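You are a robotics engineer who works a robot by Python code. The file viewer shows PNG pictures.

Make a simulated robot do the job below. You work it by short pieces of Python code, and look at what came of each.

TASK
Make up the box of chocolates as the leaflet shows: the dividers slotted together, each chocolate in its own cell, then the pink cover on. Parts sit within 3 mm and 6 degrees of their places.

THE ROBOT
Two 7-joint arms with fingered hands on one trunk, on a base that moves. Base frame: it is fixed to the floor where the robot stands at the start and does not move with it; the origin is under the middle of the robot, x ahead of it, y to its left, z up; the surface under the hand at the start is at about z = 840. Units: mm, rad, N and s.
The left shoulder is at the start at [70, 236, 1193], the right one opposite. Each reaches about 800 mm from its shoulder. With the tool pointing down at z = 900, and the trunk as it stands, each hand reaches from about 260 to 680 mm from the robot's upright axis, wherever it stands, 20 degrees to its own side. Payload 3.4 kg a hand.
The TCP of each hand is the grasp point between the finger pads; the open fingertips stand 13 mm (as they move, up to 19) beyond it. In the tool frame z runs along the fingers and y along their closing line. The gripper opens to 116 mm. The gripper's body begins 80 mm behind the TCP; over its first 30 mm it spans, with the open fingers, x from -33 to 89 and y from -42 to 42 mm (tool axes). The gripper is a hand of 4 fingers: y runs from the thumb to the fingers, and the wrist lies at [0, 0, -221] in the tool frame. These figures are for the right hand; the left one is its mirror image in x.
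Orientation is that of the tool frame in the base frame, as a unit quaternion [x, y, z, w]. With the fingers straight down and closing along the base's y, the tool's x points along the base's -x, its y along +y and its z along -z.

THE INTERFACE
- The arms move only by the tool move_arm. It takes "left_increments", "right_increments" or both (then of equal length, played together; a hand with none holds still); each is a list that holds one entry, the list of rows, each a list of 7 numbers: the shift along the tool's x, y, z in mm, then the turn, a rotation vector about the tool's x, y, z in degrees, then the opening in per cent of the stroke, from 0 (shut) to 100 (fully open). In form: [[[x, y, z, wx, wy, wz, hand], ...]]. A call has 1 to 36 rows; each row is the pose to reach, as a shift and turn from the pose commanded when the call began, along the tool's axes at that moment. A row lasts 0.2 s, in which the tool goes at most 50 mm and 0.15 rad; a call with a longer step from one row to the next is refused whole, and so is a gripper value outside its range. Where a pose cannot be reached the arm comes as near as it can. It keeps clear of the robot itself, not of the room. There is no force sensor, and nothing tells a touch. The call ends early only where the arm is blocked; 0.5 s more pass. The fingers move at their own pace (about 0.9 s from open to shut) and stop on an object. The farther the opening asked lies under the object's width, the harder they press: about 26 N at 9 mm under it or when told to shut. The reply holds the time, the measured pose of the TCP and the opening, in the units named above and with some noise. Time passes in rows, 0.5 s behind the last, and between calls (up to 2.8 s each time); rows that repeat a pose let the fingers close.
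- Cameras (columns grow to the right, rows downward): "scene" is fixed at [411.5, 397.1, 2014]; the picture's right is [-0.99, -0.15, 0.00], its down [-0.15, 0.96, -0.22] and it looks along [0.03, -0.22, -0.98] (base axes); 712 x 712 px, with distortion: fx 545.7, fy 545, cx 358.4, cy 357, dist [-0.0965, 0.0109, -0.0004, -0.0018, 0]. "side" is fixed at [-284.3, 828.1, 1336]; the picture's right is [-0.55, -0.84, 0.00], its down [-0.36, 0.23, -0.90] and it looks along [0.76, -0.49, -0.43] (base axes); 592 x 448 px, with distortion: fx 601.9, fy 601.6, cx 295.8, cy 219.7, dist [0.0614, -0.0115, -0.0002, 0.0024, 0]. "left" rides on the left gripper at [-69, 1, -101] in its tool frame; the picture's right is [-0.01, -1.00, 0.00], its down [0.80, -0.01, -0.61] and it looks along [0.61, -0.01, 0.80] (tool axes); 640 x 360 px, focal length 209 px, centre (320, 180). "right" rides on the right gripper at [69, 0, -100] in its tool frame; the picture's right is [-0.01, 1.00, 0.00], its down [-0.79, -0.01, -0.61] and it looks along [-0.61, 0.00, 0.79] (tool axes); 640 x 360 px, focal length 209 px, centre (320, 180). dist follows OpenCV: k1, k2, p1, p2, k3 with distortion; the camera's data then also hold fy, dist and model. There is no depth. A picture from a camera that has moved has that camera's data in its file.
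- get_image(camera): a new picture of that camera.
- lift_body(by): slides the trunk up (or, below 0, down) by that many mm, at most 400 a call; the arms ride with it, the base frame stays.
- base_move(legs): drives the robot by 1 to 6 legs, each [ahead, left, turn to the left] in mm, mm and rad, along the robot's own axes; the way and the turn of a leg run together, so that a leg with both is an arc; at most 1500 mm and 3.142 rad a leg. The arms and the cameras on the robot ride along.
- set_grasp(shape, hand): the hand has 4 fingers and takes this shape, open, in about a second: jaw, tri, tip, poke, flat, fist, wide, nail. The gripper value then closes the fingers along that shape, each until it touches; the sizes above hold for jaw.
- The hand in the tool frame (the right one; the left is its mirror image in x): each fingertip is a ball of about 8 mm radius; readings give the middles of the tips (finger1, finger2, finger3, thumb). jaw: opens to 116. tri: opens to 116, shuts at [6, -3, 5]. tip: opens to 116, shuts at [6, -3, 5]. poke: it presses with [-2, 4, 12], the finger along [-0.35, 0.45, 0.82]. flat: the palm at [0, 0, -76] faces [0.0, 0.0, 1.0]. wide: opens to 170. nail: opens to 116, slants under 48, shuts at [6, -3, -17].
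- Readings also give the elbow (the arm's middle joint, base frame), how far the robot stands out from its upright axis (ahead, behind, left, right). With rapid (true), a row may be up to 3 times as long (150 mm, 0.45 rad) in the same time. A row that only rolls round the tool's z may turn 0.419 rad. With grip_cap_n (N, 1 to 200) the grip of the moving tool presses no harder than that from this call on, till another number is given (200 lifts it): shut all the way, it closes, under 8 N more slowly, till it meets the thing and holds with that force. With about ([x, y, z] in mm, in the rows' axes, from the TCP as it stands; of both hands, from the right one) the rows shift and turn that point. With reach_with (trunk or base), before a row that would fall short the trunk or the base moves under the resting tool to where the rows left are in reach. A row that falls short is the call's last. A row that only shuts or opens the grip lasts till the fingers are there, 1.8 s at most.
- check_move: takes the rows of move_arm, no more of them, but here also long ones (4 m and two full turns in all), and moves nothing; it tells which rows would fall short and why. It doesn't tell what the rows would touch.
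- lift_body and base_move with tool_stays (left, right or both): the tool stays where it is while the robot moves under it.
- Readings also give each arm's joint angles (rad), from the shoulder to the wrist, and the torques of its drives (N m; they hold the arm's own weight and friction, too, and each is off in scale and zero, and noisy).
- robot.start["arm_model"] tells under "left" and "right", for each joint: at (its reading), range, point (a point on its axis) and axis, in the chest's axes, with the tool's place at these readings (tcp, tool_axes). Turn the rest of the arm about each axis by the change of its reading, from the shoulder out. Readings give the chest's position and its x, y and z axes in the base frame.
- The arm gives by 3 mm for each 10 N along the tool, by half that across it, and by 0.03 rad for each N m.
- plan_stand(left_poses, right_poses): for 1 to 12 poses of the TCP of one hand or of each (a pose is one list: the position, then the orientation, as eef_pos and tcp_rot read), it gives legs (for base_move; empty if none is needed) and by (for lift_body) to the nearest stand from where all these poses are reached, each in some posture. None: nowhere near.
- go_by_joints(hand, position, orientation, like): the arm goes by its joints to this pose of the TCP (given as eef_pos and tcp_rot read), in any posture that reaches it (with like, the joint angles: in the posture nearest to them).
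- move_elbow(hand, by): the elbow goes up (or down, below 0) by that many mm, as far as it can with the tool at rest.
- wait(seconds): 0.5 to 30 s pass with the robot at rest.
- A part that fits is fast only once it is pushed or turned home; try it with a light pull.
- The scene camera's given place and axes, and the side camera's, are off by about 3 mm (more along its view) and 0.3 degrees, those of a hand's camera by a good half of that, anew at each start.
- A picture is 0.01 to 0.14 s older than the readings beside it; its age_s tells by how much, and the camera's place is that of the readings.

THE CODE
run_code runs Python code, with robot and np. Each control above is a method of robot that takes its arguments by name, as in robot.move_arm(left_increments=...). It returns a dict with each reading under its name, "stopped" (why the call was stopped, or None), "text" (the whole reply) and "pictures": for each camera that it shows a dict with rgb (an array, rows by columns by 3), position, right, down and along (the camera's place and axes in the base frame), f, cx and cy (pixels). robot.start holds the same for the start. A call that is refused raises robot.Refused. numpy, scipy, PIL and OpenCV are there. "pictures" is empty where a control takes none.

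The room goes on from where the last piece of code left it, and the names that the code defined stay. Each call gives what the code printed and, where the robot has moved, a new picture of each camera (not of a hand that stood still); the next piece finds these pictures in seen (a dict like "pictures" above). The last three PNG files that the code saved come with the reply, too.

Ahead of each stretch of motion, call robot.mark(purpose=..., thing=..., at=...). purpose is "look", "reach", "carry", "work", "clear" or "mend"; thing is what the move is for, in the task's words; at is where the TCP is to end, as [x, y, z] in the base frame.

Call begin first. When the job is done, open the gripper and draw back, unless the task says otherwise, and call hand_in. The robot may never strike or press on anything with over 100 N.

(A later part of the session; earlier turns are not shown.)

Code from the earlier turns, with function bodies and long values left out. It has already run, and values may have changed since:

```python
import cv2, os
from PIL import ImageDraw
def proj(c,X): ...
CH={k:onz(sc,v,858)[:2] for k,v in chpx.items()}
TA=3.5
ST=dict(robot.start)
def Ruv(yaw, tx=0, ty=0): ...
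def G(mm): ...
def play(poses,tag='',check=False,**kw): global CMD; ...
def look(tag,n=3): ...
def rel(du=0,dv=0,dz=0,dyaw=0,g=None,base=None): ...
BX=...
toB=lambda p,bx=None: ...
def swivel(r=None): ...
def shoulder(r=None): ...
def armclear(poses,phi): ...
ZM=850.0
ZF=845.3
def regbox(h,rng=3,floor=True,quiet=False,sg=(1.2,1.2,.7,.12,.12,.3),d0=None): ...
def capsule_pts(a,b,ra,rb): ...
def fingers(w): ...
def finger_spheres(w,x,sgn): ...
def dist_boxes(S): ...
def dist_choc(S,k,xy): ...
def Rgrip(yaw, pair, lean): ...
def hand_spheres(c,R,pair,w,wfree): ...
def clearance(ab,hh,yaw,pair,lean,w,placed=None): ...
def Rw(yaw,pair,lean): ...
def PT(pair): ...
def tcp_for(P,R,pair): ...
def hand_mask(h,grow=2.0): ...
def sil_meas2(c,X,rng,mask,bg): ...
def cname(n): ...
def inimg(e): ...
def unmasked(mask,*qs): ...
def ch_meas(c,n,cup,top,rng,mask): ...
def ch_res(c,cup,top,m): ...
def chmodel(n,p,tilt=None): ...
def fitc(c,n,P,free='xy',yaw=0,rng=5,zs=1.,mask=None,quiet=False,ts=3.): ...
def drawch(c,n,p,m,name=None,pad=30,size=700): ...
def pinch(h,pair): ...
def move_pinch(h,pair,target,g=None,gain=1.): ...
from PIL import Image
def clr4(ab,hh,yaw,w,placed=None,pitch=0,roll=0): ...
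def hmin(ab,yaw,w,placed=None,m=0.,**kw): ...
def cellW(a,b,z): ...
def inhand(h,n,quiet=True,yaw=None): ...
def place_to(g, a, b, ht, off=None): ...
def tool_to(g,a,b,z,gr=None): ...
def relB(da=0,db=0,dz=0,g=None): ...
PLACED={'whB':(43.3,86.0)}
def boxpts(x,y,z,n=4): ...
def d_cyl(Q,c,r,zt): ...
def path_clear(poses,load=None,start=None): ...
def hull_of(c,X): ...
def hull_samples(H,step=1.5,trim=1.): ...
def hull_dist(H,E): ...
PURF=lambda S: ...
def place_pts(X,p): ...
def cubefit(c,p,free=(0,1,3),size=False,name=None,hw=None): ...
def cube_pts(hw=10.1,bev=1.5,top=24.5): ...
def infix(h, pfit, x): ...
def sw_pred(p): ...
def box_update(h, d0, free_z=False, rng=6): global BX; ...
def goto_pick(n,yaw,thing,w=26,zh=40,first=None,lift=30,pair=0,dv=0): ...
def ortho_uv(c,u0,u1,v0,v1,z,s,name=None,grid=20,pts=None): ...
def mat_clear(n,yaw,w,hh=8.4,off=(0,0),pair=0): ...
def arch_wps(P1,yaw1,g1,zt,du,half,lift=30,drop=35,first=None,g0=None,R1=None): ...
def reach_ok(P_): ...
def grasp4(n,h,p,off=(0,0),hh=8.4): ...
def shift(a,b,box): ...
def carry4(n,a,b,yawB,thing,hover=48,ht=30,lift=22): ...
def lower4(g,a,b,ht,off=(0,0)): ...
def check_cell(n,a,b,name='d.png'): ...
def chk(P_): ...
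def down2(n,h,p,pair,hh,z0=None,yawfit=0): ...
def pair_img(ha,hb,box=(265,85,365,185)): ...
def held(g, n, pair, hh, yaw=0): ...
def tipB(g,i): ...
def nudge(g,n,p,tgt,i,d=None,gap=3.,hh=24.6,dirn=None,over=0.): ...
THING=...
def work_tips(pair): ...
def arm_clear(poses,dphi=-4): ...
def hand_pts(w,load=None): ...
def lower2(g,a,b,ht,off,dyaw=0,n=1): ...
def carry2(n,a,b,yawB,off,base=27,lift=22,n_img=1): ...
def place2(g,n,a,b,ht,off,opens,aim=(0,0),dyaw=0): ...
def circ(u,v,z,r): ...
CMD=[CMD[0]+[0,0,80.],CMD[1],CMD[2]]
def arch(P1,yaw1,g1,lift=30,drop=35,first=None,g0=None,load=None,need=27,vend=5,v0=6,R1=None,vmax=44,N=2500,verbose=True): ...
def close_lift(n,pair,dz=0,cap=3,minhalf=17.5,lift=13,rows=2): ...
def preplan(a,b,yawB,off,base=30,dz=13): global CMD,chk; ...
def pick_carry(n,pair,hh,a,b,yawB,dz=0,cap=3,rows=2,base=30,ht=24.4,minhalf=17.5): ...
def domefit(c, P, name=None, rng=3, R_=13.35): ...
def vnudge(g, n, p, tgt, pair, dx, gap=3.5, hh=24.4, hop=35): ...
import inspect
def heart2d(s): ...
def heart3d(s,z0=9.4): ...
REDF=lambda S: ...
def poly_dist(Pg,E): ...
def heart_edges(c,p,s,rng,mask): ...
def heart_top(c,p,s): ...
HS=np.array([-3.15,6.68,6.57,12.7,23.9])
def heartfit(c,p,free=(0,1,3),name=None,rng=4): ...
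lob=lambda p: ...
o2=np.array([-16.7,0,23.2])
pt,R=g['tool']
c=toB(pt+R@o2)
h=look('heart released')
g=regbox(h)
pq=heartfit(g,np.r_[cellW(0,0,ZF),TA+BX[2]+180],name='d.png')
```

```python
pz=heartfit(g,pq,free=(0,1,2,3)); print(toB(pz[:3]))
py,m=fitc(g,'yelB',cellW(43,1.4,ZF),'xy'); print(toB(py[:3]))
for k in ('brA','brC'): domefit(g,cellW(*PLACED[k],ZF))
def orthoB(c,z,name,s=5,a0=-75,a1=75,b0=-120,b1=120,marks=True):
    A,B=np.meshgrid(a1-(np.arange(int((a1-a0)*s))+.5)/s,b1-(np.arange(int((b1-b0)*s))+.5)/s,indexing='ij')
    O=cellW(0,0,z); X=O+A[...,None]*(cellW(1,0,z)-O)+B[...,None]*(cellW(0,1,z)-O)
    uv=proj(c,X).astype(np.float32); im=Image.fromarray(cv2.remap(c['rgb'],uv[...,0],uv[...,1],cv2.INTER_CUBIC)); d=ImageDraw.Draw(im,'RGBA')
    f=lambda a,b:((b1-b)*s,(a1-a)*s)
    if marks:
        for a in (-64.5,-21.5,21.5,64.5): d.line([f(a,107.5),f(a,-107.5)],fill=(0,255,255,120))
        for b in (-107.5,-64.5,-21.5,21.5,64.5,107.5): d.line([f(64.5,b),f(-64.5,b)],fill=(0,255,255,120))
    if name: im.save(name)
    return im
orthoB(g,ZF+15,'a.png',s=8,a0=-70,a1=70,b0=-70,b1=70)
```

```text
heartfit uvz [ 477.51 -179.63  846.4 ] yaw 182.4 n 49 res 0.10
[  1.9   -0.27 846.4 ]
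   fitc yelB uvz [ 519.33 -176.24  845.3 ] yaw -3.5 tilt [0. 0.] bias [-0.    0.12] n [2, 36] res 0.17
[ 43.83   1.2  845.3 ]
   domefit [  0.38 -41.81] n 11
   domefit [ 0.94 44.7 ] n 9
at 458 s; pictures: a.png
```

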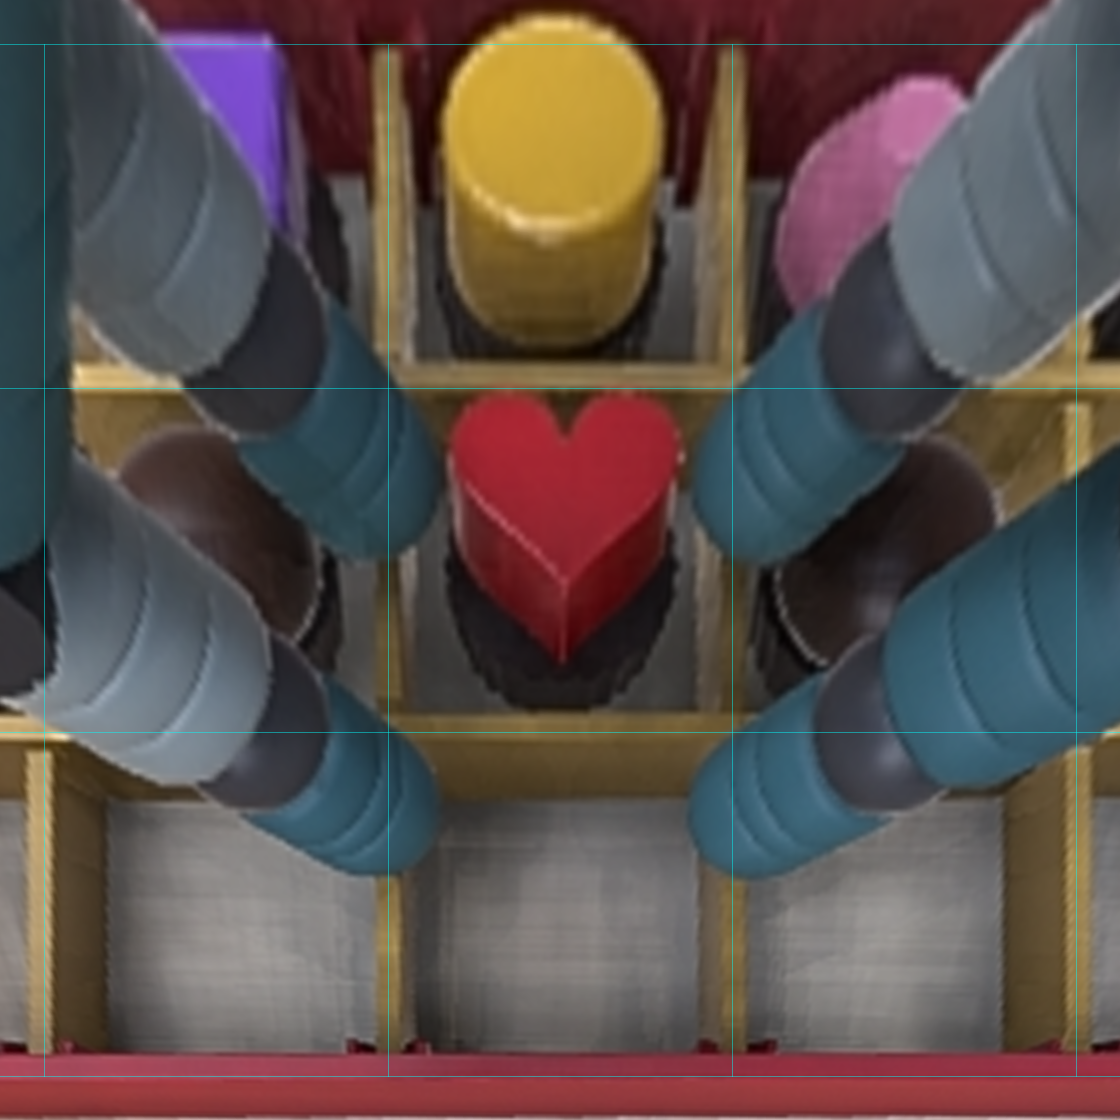

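```python
robot.mark(purpose='work',thing=THING['he'],at=[float(x) for x in relB(13.6,0,.4)[0]])
play([relB(4,0,7),relB(14,0,7,G(20)),relB(18.5,-.2,4,G(12)),relB(18.5,-.2,.4,G(12)),relB(15.8,-.2,.4,G(12)),relB(13.6,-.2,.4,G(12))],'pull heart'); print(ST['right_fingertips'])
h=look('heart pulled'); g=regbox(h)
pq=heartfit(g,np.r_[cellW(1,0,ZF),TA+BX[2]+180],name='d.png'); print('in box',toB(pq[:3]),'yaw in box',(pq[3]-TA-BX[2])%360-180)
for i in range(4): print(tipB(g,i).round(1))
```

```text
[pull heart] rows 6  meas-cmd uvz [ 0.72 -1.36 -1.71] rot(deg,uvz) [-0.   -0.11  0.18] open 11.5 stopped None
[[19.0, 12.4, 3.4], [-18.9, 13.2, 4.0], [-19.0, -12.3, 4.5], [19.4, -13.0, 3.5]]
   look heart pulled tool uvz [ 471.52 -180.97  874.53] yaw 2.83 lean [ 0.13 -0.08] -cmd [ 0.39 -1.79 -1.78]
   reg d [ 0.82  0.96  0.04 -0.05  0.15 -0.48] n 117 131 sd [0.09 0.18 0.07] | tool in box [ -3.28  -0.41 874.57] yaw -0.28 lean [-0.02 -0.12]
   heartfit uvz [ 473.55 -179.93  845.3 ] yaw 180.5 n 16 res 0.07
in box [ -2.07  -0.38 845.3 ] yaw in box -2.168060115315484
[-22.2  13.7 869.8]
[ 15.8  13.5 869.7]
[ 15.6 -14.5 869.8]
[-22.4 -14.3 869.8]
at 460 s; pictures: scene, right, side, d.png
```

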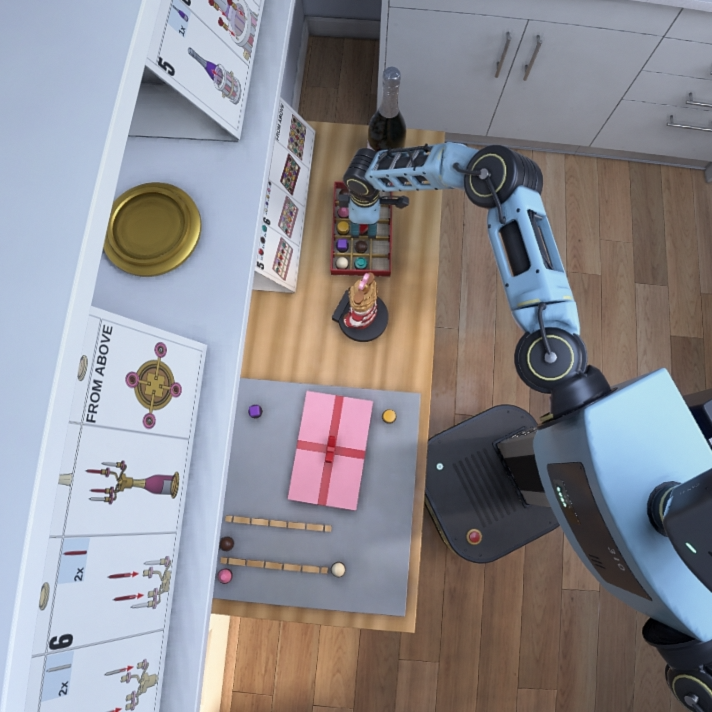

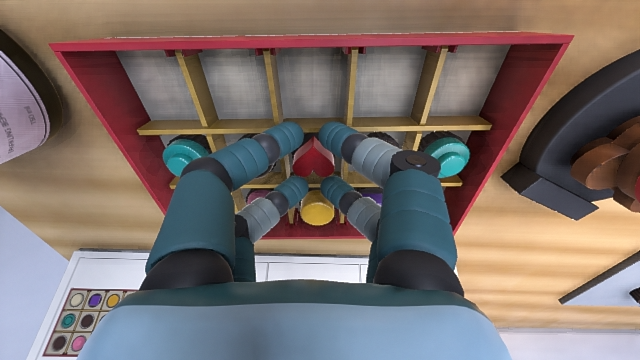

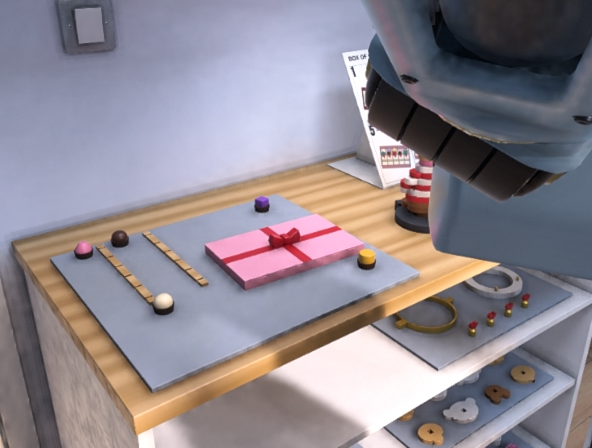

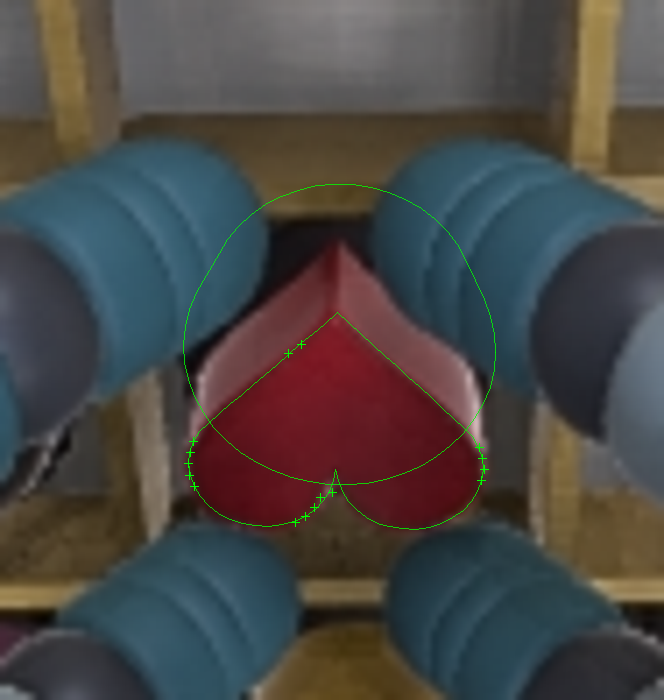

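```python
a=orthoB(g,ZF+23.9,None,s=10,a0=-35,a1=35,b0=-35,b1=35); b=orthoB(g,ZF+15,None,s=10,a0=-35,a1=35,b0=-35,b1=35)
d=ImageDraw.Draw(a); Q=heart2d(HS)*[-1,1]; d.line([((35-y)*10,(35-x)*10) for x,y in Q],fill=(0,255,0))
im=Image.new('RGB',(1400,700)); im.paste(a,(0,0)); im.paste(b,(700,0)); im=Image.fromarray((255*(np.array(im)/255.)**.7).astype(np.uint8)); im.save('a.png')
print(toB(heartfit(g,pq,free=(0,1,2,3))[:3]))
```

```text
heartfit uvz [ 473.42 -179.91  845.5 ] yaw 180.4 n 16 res 0.04
[ -2.2   -0.36 845.5 ]
at 460 s; pictures: a.png
```

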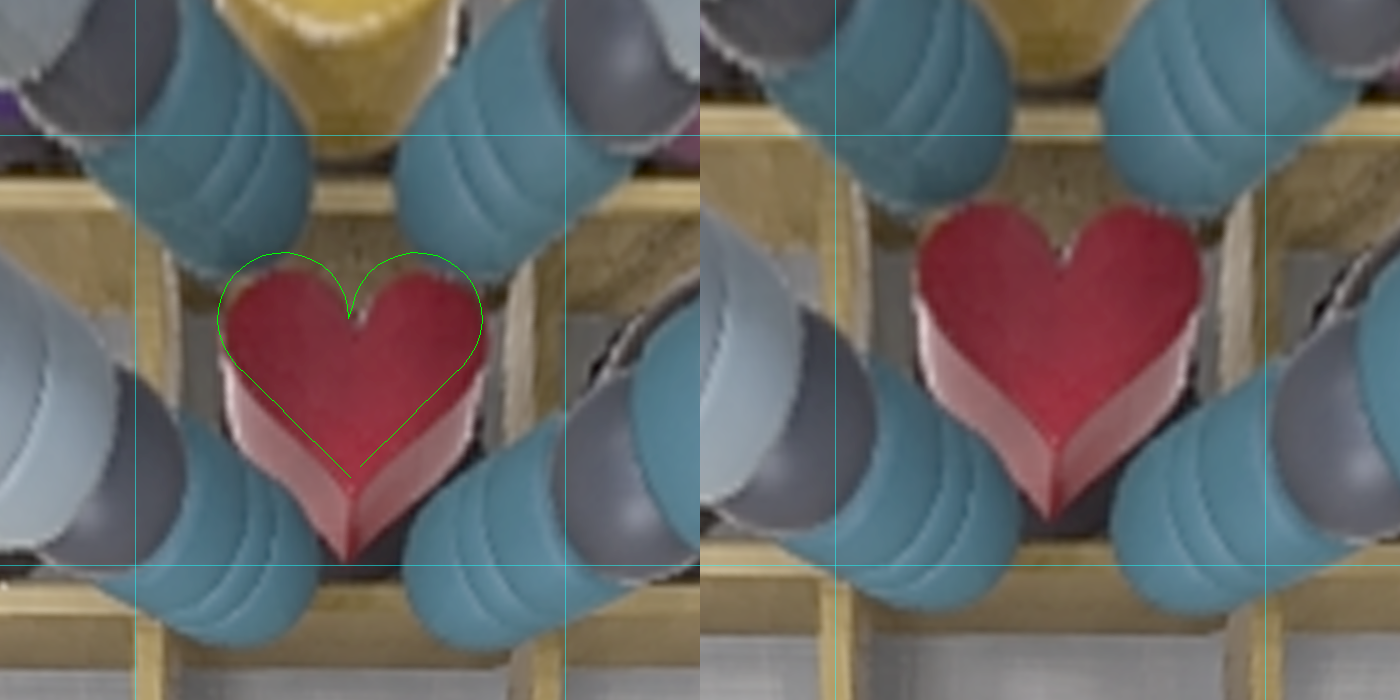

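```python
robot.mark(purpose='clear',thing=THING['he'],at=[float(x) for x in relB(0,0,24)[0]])
play([relB(2.5,0,3),relB(2.5,0,12,G(22)),relB(0,0,24,G(36))],'up')
h=look('heart clear'); g=regbox(h)
pq=heartfit(g,np.r_[cellW(-1,0,ZF),TA+BX[2]+180],name='d.png'); print('in box',toB(pq[:3]),'yaw in box',(pq[3]-TA-BX[2])%360-180)
print(toB(heartfit(g,pq,free=(0,1,2,3))[:3]))
orthoB(g,ZF+15,'a.png',s=5)
print({k:v for k,v in ST.items() if 'stand' in k or 'base' in k or 'chest' in k})
```

```text
[up] rows 3  meas-cmd uvz [ 1.82 -3.03 -0.91] rot(deg,uvz) [-0.12 -0.11  0.18] open 36.0 stopped None
   look heart clear tool uvz [ 473.27 -181.97  900.  ] yaw 2.83 lean [ 0.19 -0.13] -cmd [ 2.14 -2.79 -0.3 ]
   reg d [-0.23  1.4  -0.84 -0.03  0.11 -0.44] n 97 113 sd [0.12 0.22 0.1 ] | tool in box [ -2.61  -1.   899.17] yaw -0.24 lean [ 0.08 -0.16]
   heartfit uvz [ 473.47 -179.97  845.3 ] yaw 181.5 n 54 res 0.13
in box [ -2.16  -0.42 845.3 ] yaw in box -1.1186093896439786
   heartfit uvz [ 472.89 -179.95  846.31] yaw 181.5 n 54 res 0.11
[ -2.73  -0.38 846.31]
{'stands out': [441.0, 263.0, 548.0, 773.0], 'chest position': [-19.1, 360.5, 1271.0], 'chest axes': [[0.8327, 0.5538, -0.0007], [-0.5538, 0.8327, 0.0006], [0.0009, -0.0001, 1.0]]}
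at 461 s; pictures: scene, right, side, d.png, a.png
```

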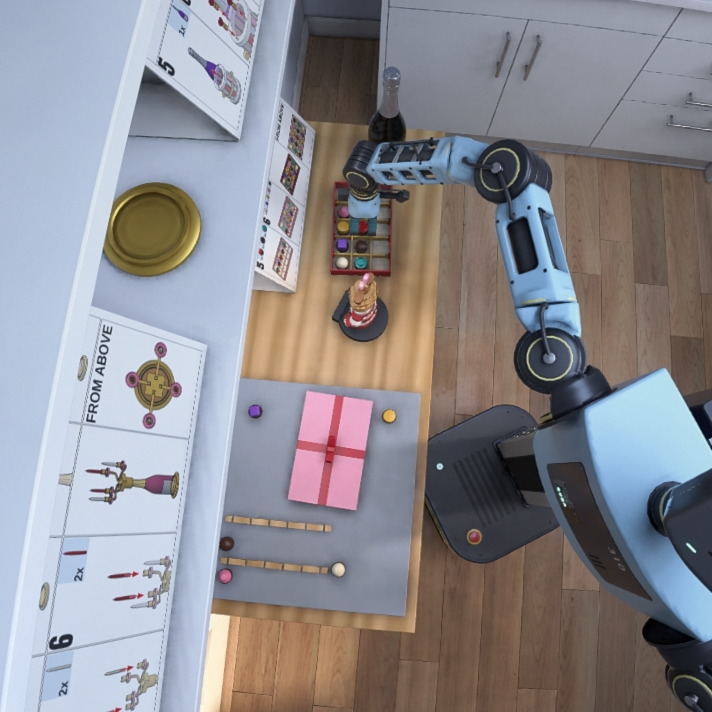

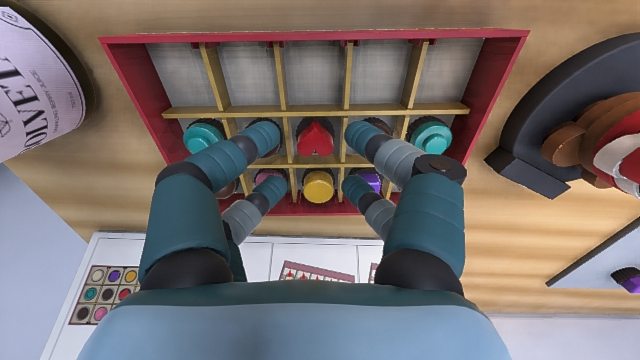

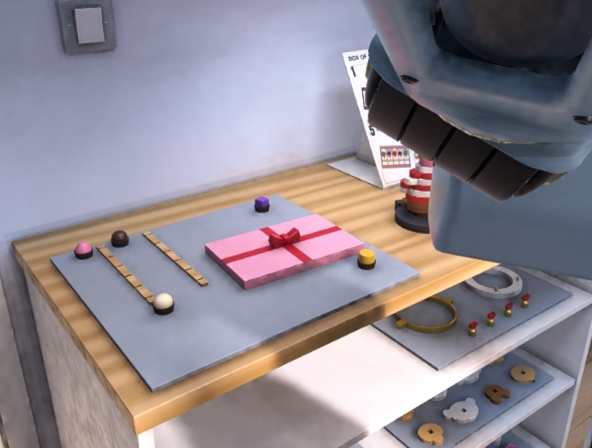

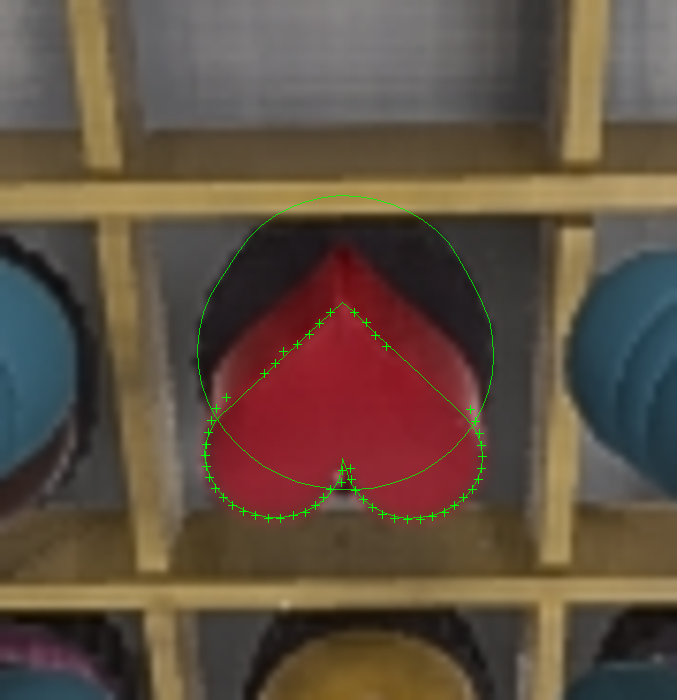

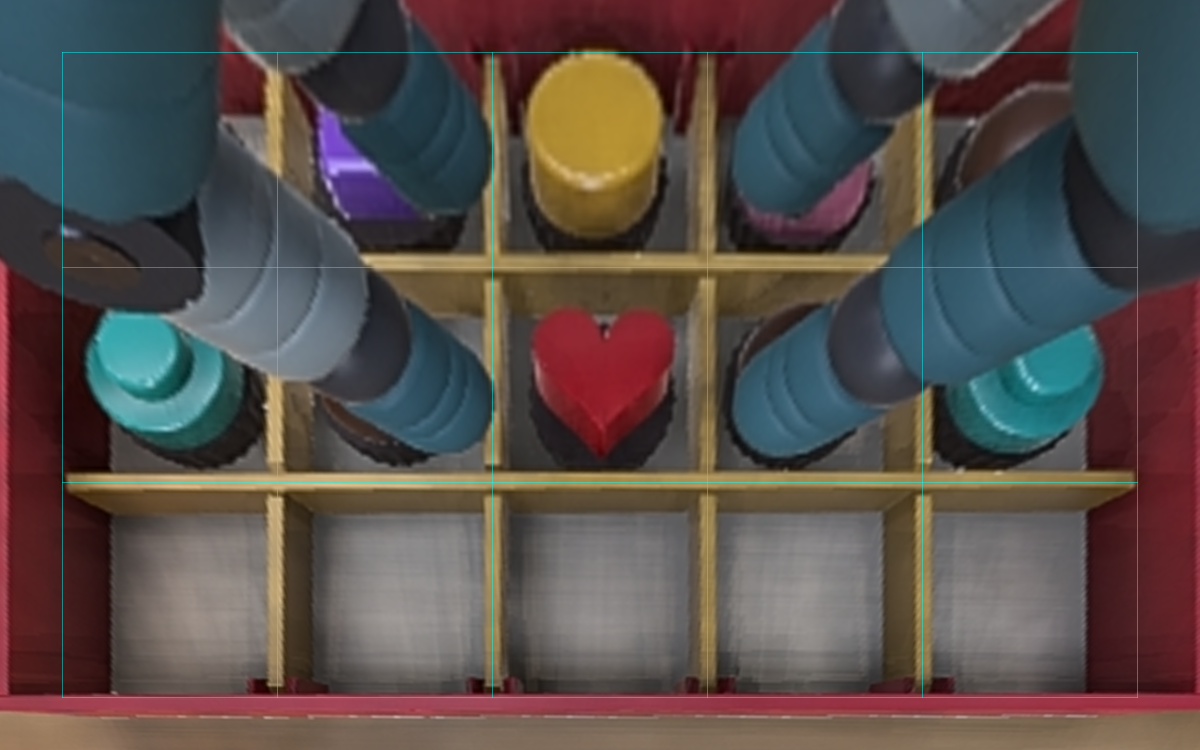

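```python
robot.mark(purpose='mend',thing=THING['he'],at=[float(x) for x in relB(-13.2,0,-24.1)[0]])
play([relB(-9,0,-5,G(32)),relB(-15,0,-13,G(30)),relB(-15.3,0,-21,G(30)),relB(-15.3,0,-24.,G(30))],'down')
h=look('heart regrip'); g=regbox(h)
pq=heartfit(g,np.r_[cellW(-2,0,ZF),TA+BX[2]+180],name='d.png'); print('in box',toB(pq[:3]),'yaw in box',(pq[3]-TA-BX[2])%360-180)
print(toB(heartfit(g,pq,free=(0,1,2,3))[:3])); print('pinch',toB(pinch(g,-1)),ST['right_fingertips'])
```

```text
[down] rows 4  meas-cmd uvz [ 0.24 -2.8  -1.31] rot(deg,uvz) [0.   0.   0.29] open 30.1 stopped None
   look heart regrip tool uvz [ 456.57 -182.81  874.22] yaw 2.89 lean [ 0.06 -0.08] -cmd [ 0.72 -2.93 -2.09]
   reg d [ 1.    1.29 -0.04  0.01  0.13 -0.47] n 119 95 sd [0.09 0.18 0.07] | tool in box [-18.1   -1.24 874.18] yaw -0.21 lean [-0.07 -0.06]
   heartfit uvz [ 473.85 -180.11  845.3 ] yaw 181.1 n 50 res 0.16
in box [ -1.78  -0.58 845.3 ] yaw in box -1.5463651706281496
   heartfit uvz [ 472.6  -180.13  846.86] yaw 181.0 n 49 res 0.10
[ -3.03  -0.54 846.86]
pinch [  0.89  -1.11 869.66] [[19.6, 22.1, 4.1], [-19.0, 23.1, 4.4], [-18.8, -21.9, 3.8], [18.9, -23.7, 4.4]]
at 462 s; pictures: scene, right, side, d.png
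```

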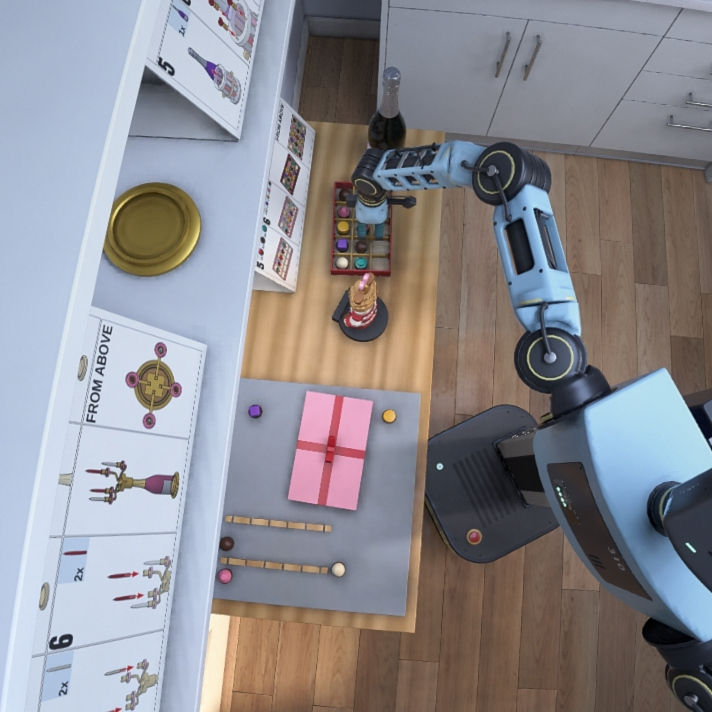

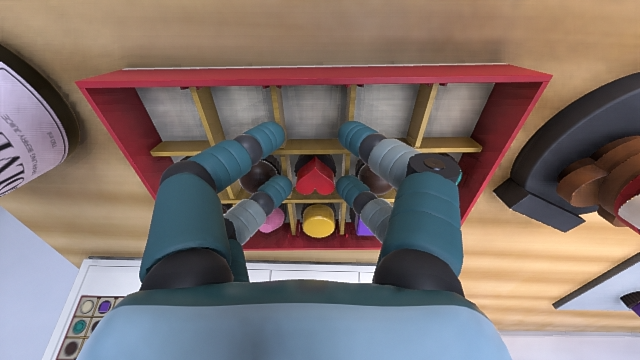

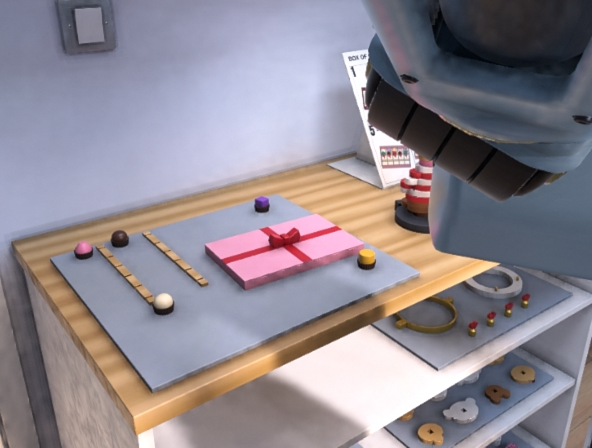

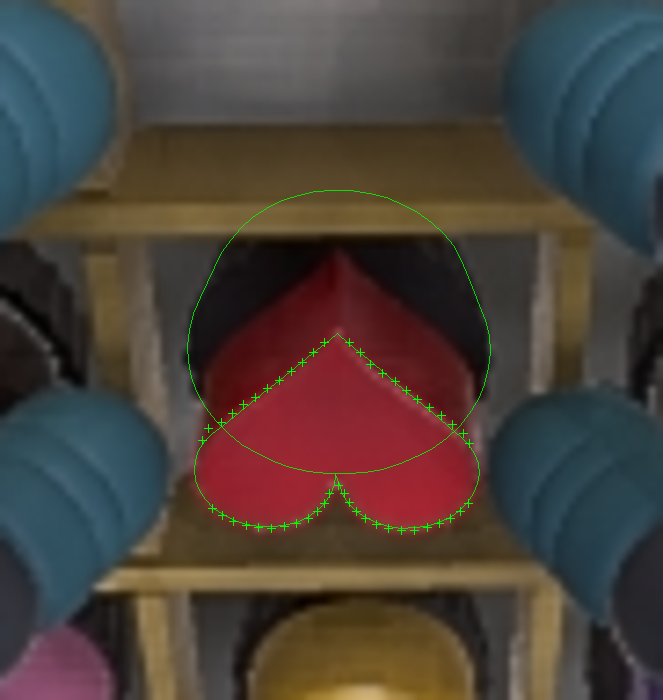

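```python
play([relB(0,.5,.2,G(14))]*2,'close',grip_cap_n=3); print(ST['right_fingertips'])
h=look('heart gripped',2); g=regbox(h)
pq=heartfit(g,pq); c=toB(pq[:3]); print('in box',c,'yaw in box',(pq[3]-TA-BX[2])%360-180)
e=np.array([.5,0])-c[:2]
assert np.abs(e).max()<4
play([relB(*(e*.5),0),relB(*e,0)],'slide')
h=look('heart slid',2); g=regbox(h)
pq=heartfit(g,np.r_[cellW(0,0,ZF),pq[3]],name='d.png'); print('in box',toB(pq[:3]),'yaw in box',(pq[3]-TA-BX[2])%360-180); print(toB(heartfit(g,pq,free=(0,1,2,3))[:3]))
```

```text
[close] rows 2  meas-cmd uvz [ 1.22 -2.45 -2.41] rot(deg,uvz) [-0.   -0.23  0.18] open 19.2 stopped None
[[18.6, 12.8, 3.6], [-18.7, 19.6, 4.7], [-18.5, -17.6, 4.0], [19.3, -13.4, 3.4]]
   look heart gripped tool uvz [ 456.57 -181.57  874.54] yaw 2.87 lean [ 0.19 -0.05] -cmd [ 0.74 -2.19 -1.96]
   reg d [ 0.49  0.86  0.22 -0.05  0.19 -0.47] n 139 100 sd [0.08 0.17 0.07] | tool in box [-18.58  -0.41 874.76] yaw -0.23 lean [-0.   -0.09]
   heartfit uvz [ 474.08 -179.13  845.3 ] yaw 181.7 n 38 res 0.14
in box [ -1.5    0.39 845.3 ] yaw in box -0.9593962441478538
[slide] rows 2  meas-cmd uvz [ 0.73 -1.75 -0.91] rot(deg,uvz) [-0.   -0.23  0.18] open 19.2 stopped None
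   look heart slid tool uvz [ 458.97 -181.86  874.99] yaw 2.86 lean [ 0.19 -0.1 ] -cmd [ 1.12 -2.17 -1.52]
   reg d [ 0.16  1.01 -0.19 -0.03  0.22 -0.5 ] n 137 100 sd [0.09 0.17 0.07] | tool in box [-16.52  -0.64 874.8 ] yaw -0.27 lean [-0.03 -0.11]
   heartfit uvz [ 476.15 -179.29  845.3 ] yaw 181.6 n 38 res 0.15
in box [  0.56   0.13 845.3 ] yaw in box -1.0305139701356154
   heartfit uvz [ 475.   -179.29  846.74] yaw 181.6 n 37 res 0.10
[ -0.59   0.19 846.74]
at 468 s; pictures: scene, right, side, d.png
```

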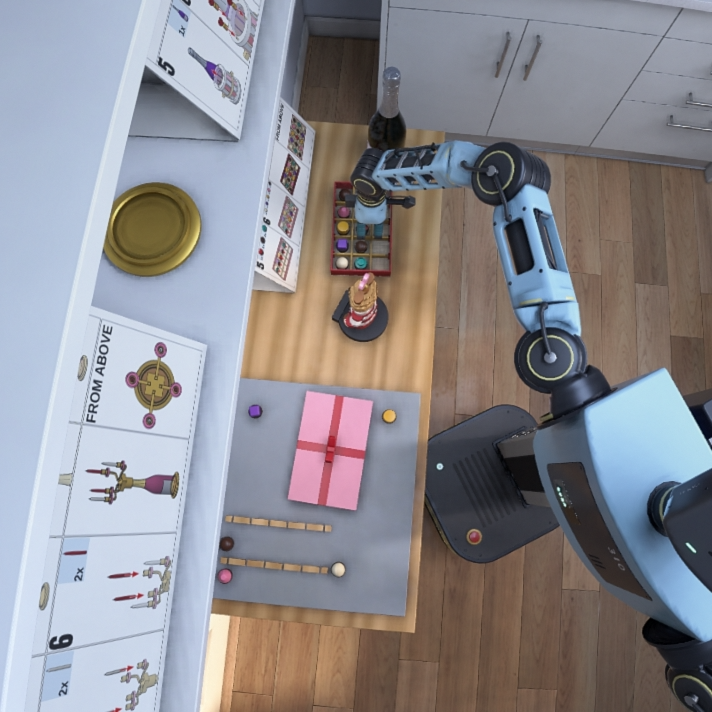

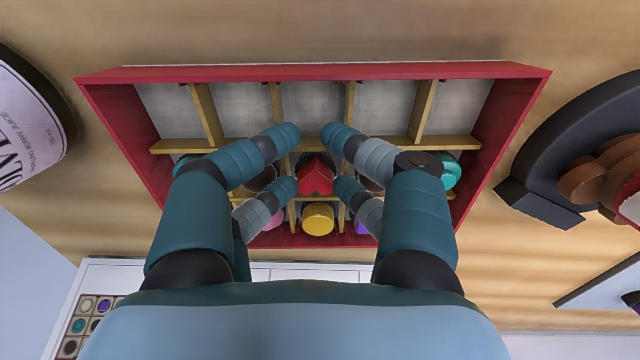

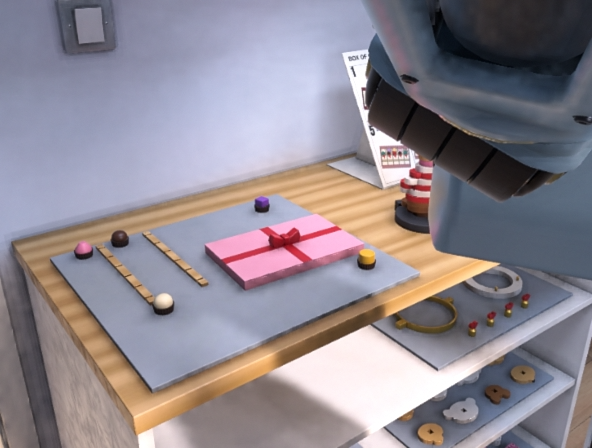

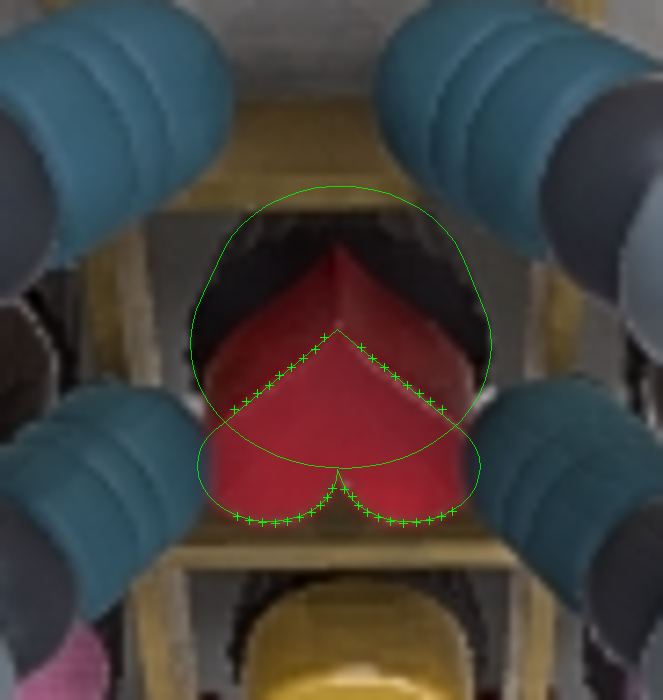

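```python
robot.mark(purpose='clear',thing=THING['he'],at=[float(x) for x in CMD[0]])
play([relB(0,0,0,G(x)) for x in (23,29.5)],'open')
h=look('heart free'); g=regbox(h)
pq=heartfit(g,np.r_[cellW(0,0,ZF),pq[3]],name='d.png'); print('in box',toB(pq[:3]),'yaw in box',(pq[3]-TA-BX[2])%360-180); print(toB(heartfit(g,pq,free=(0,1,2,3))[:3]))
PLACED['heart']=(0.,0.)
for pair in (-1,1):
    print(pair,[(y,round(mat_clear('whA',y,36,pair=pair),1)) for y in range(-90,91,15)])
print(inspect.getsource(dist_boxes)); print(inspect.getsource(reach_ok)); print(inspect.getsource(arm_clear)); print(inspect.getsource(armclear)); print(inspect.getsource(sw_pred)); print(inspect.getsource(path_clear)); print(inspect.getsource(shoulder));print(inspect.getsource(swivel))
```

```text
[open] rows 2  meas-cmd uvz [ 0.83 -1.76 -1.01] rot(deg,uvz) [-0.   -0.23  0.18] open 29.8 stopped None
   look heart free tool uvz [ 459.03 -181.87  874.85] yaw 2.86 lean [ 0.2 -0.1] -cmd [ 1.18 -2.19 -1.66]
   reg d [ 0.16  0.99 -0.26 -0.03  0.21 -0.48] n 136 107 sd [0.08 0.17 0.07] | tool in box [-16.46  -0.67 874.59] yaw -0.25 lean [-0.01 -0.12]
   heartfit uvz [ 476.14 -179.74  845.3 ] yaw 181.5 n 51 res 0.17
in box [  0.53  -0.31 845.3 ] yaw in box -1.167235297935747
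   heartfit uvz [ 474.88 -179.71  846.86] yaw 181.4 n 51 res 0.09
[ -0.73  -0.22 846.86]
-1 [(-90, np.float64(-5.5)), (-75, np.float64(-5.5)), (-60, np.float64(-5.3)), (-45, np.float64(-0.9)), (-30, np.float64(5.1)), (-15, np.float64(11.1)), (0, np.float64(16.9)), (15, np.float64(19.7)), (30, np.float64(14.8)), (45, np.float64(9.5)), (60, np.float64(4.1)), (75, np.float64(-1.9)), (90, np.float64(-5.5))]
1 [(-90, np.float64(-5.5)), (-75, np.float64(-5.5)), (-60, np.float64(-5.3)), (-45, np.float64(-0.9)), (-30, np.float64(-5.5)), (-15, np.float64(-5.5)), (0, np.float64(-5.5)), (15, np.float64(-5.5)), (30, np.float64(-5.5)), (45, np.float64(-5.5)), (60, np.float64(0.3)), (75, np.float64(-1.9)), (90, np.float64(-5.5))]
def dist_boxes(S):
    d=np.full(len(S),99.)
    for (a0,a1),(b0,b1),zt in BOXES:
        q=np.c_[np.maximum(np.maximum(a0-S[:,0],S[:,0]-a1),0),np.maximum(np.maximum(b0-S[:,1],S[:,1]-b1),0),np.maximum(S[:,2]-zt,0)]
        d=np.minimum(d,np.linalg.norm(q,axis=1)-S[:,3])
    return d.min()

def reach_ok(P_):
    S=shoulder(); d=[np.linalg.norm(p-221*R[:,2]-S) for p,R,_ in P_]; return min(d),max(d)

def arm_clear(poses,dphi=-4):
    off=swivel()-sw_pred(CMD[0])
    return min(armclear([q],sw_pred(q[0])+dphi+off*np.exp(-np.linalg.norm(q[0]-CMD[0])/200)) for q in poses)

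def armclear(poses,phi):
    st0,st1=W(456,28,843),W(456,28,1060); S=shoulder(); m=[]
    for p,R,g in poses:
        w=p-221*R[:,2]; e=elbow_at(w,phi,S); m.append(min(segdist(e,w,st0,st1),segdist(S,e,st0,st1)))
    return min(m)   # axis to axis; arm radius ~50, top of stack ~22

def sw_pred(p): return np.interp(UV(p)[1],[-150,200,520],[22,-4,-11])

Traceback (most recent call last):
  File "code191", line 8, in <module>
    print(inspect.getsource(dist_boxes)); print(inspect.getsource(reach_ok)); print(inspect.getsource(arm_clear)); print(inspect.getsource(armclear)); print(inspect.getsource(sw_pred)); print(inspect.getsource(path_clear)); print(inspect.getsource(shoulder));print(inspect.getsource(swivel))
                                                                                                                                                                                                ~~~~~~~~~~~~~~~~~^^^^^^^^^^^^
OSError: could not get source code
at 469 s; pictures: scene, right, side, d.png
```

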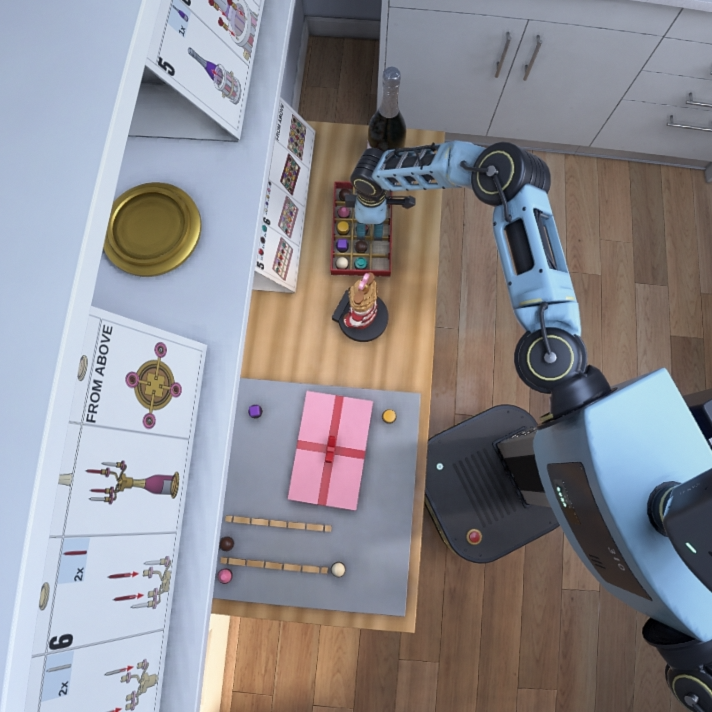

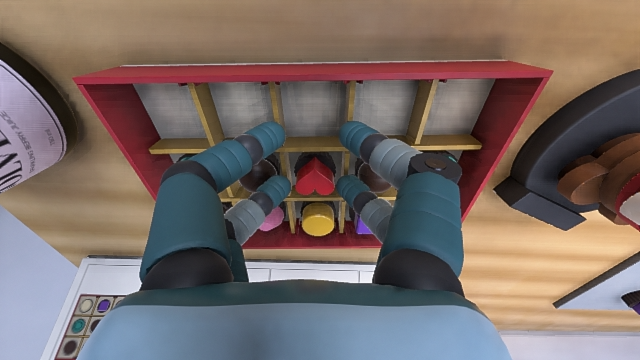

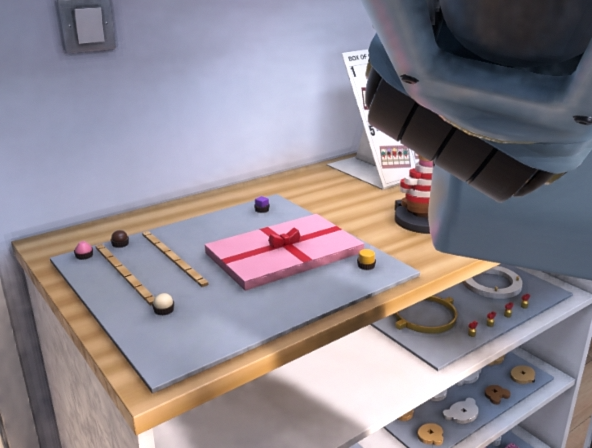

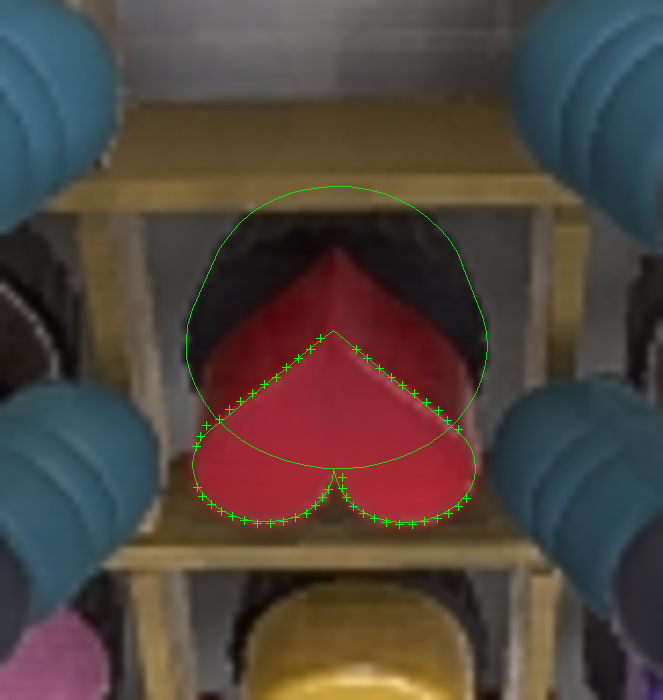

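```python
Rb=Ruv(BX[2]); P1=cellW(-43,-86,ZF+38.2+4.8)-Rb@[-19,0,0]
print(path_clear([(P1,Rb,G(36))],None,start=(P1,Rb,G(36))),reach_ok([(P1,Rb,0)]))
h=goto_pick('whA',8,THING['wh'],36,zh=40,pair=-1,first=relB(0,0,14))
p,m=fitc(h,'whA',np.r_[CH['whA'],ZM],'xy'); drawch(h,'whA',p,m,'e.png')
assert np.linalg.norm(p[:2]-CH['whA'])<5
h,p2,o=down2('whA',h,p,-1,8.6)
```

```text
{'stack': 199, 'bottle': 23, 'shelf': 244, 'leaf': 167} (np.float64(539.6172064095081), np.float64(539.6172064095081))
   arch L 938 rows 29 [array([ 558.,  -59., 1043.]), array([ 542.,  213., 1043.])] {'stack': 27, 'bottle': 112, 'shelf': 72, 'leaf': 114} arm 158
[to whA] rows 29  meas-cmd uvz [-0.33 -1.37 -0.2 ] rot(deg,uvz) [-0.34 -0.01 -0.14] open 36.2 stopped None
   swivel -20 elbow [ 419.  254. 1147.] stack dist at grip 251
   look over whA tool uvz [443.17 560.56 894.83] yaw 7.90 lean [ 0.06 -0.34] -cmd [-0.14 -1.82  0.33]
   fitc whA uvz [461.3  564.67 850.  ] yaw -3.5 tilt [0. 0.] bias [ 0.22 -0.4 ] n [22, 34] res 0.15
[down] rows 4  meas-cmd uvz [-1.19 -1.41 -0.96] rot(deg,uvz) [-0.34 -0.01 -0.14] open 36.2 stopped None
   look whA at grip tool uvz [441.59 562.33 861.97] yaw 7.87 lean [ 0.01 -0.37] -cmd [-1.05 -1.37 -0.79]
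   fitc whA uvz [460.63 564.68 850.  ] yaw -3.5 tilt [0. 0.] bias [ 0.16 -0.61] n [15, 31] res 0.25
   offset in tool [-0.18 -0.46 -1.14] tips h 7.5 by readings 7.3
at 477 s; pictures: scene, right, side, e.png, d.png
```

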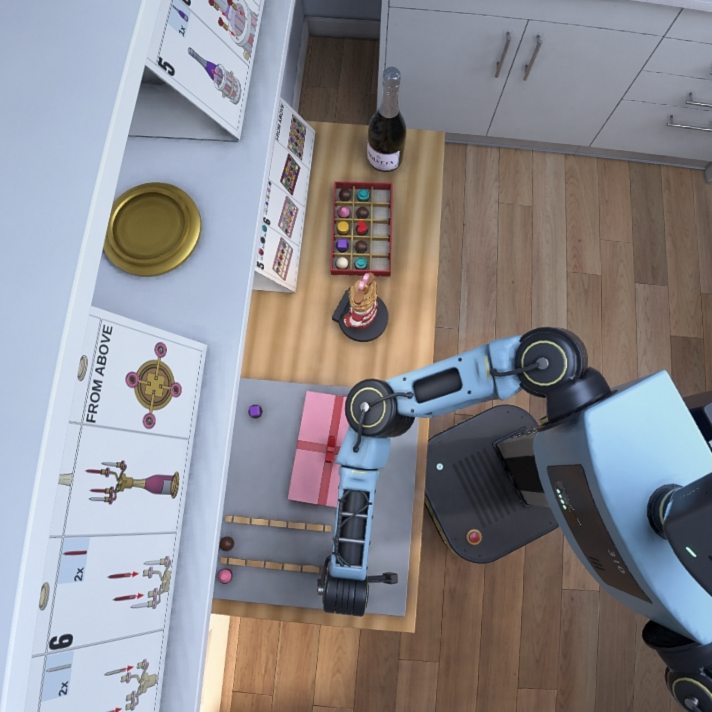

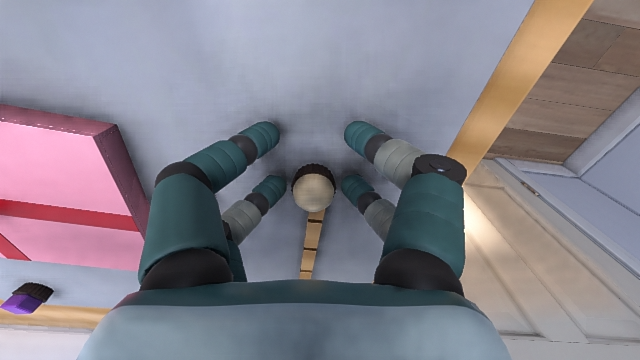

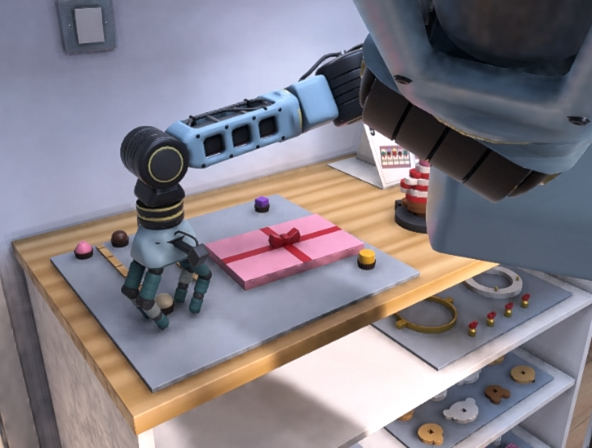

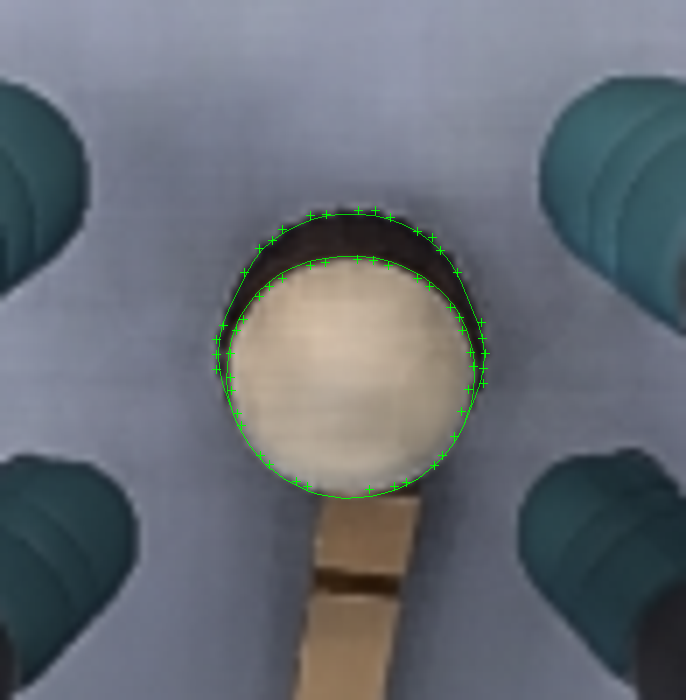

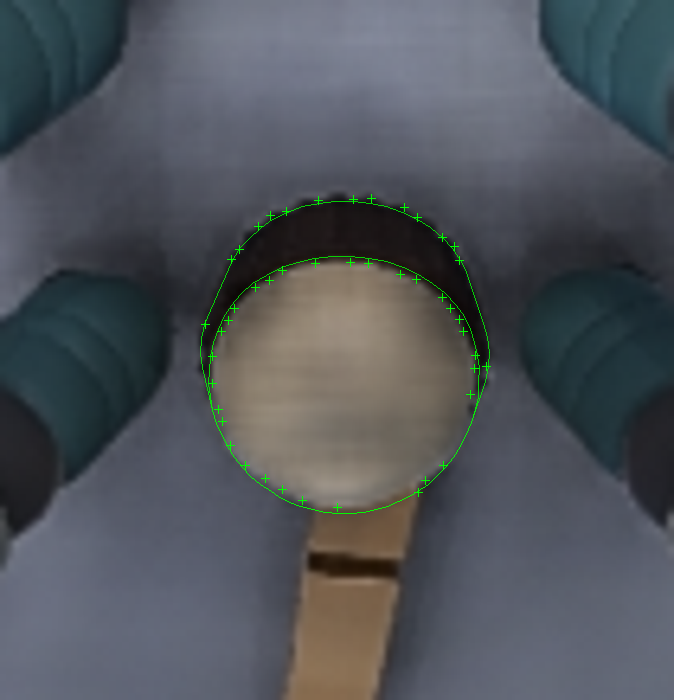

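```python
DUV=[0,0]
def close_lift(n,pair,dz=0,cap=3,minhalf=17.5,lift=13,rows=2):
    play([rel(*DUV,dz=dz,g=0)]*rows,'close',grip_cap_n=cap); print('  ',ST['time'],ST['right_fingertips']); DUV[:]=[0,0]
    h0=look(n+' closed',1)
    play([rel(dz=3),rel(dz=8),rel(dz=lift)],'lift'); print('  ',ST['time'],ST['right_fingertips'])
    h1=look(n+' lifted',1); box=(265,85,365,185) if pair==1 else (265,130,365,230); pair_img(h0,h1,box)
    c=(312,134) if pair==1 else (312,184)
    try: sh,cc=shift(h0,h1,(c[0]-17,c[1]-17,c[0]+17,c[1]+17))
    except Exception: sh,cc=np.array([99,99]),0
    print('   shift',sh,cc); y=work_tips(pair)
    assert (y.max()-y.min())/2>minhalf and np.abs(sh).max()<2.0,'grip not sure'
    return h1
DUV[:]=[.5,-.3]
h,g,o=pick_carry('whA',-1,8.4,-43,-86,0,dz=.9,base=42,ht=38.2)
o2=held(g,'whA',-1,8.4); print(o,o2)
```

```text
arch L 1003 rows 30 [array([ 559.,  213., 1035.]), array([ 557.,  -77., 1035.])] {'stack': 30, 'bottle': 27, 'shelf': 80, 'leaf': 105} arm 142
[close] rows 2  meas-cmd uvz [-0.26 -0.59 -0.76] rot(deg,uvz) [-0.34 -0.01 -0.14] open 17.8 stopped None
   478.3 [[18.7, 15.7, 4.3], [-19.2, 22.6, 4.3], [-18.9, -22.8, 3.8], [18.5, -14.4, 4.8]]
   look whA closed tool uvz [442.94 562.86 863.77] yaw 7.88 lean [ 0.01 -0.39] -cmd [-0.2  -0.54  0.11]
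[lift] rows 3  meas-cmd uvz [-0.34 -1.99 -0.56] rot(deg,uvz) [-0.34 -0.01 -0.14] open 5.5 stopped None
   480.2 [[17.8, 9.1, 4.8], [-19.2, 18.9, 4.6], [-18.9, -22.8, 3.8], [18.7, -4.0, 4.4]]
   look whA lifted tool uvz [442.37 561.51 875.58] yaw 7.92 lean [ 0.06 -0.39] -cmd [-0.77 -1.9  -1.09]
   shift [-1.49  0.79] 0.974
   held [-19.96  -1.79  12.91] n [13, 20] in box [ 20.85 741.67 862.67]
[to box] rows 30  meas-cmd uvz [ 0.36 -1.81 -2.1 ] rot(deg,uvz) [-0.   -0.11  0.06] open 5.5 stopped None
   487.5 [[17.8, 9.1, 4.8], [-19.2, 18.9, 4.6], [-18.9, -22.8, 3.8], [18.7, -4.0, 4.4]] swivel 43
   look whA over cell tool uvz [ 418.15 -269.2   898.76] yaw 2.66 lean [ 0.07 -0.04] -cmd [ 0.54 -2.2  -1.94]
   reg d [ 0.21  0.73 -0.41 -0.04  0.11 -0.29] n 100 38 sd [0.32 0.31 0.31] | tool in box [-61.27 -86.31 898.35] yaw -0.26 lean [-0.04 -0.07]
   held [-19.99  -1.67  12.9 ] n [10, 22] in box [-41.29 -88.08 885.43]
[-19.96  -1.79  12.91] [-19.99  -1.67  12.9 ]
at 487 s; pictures: scene, right, side, d.png
```

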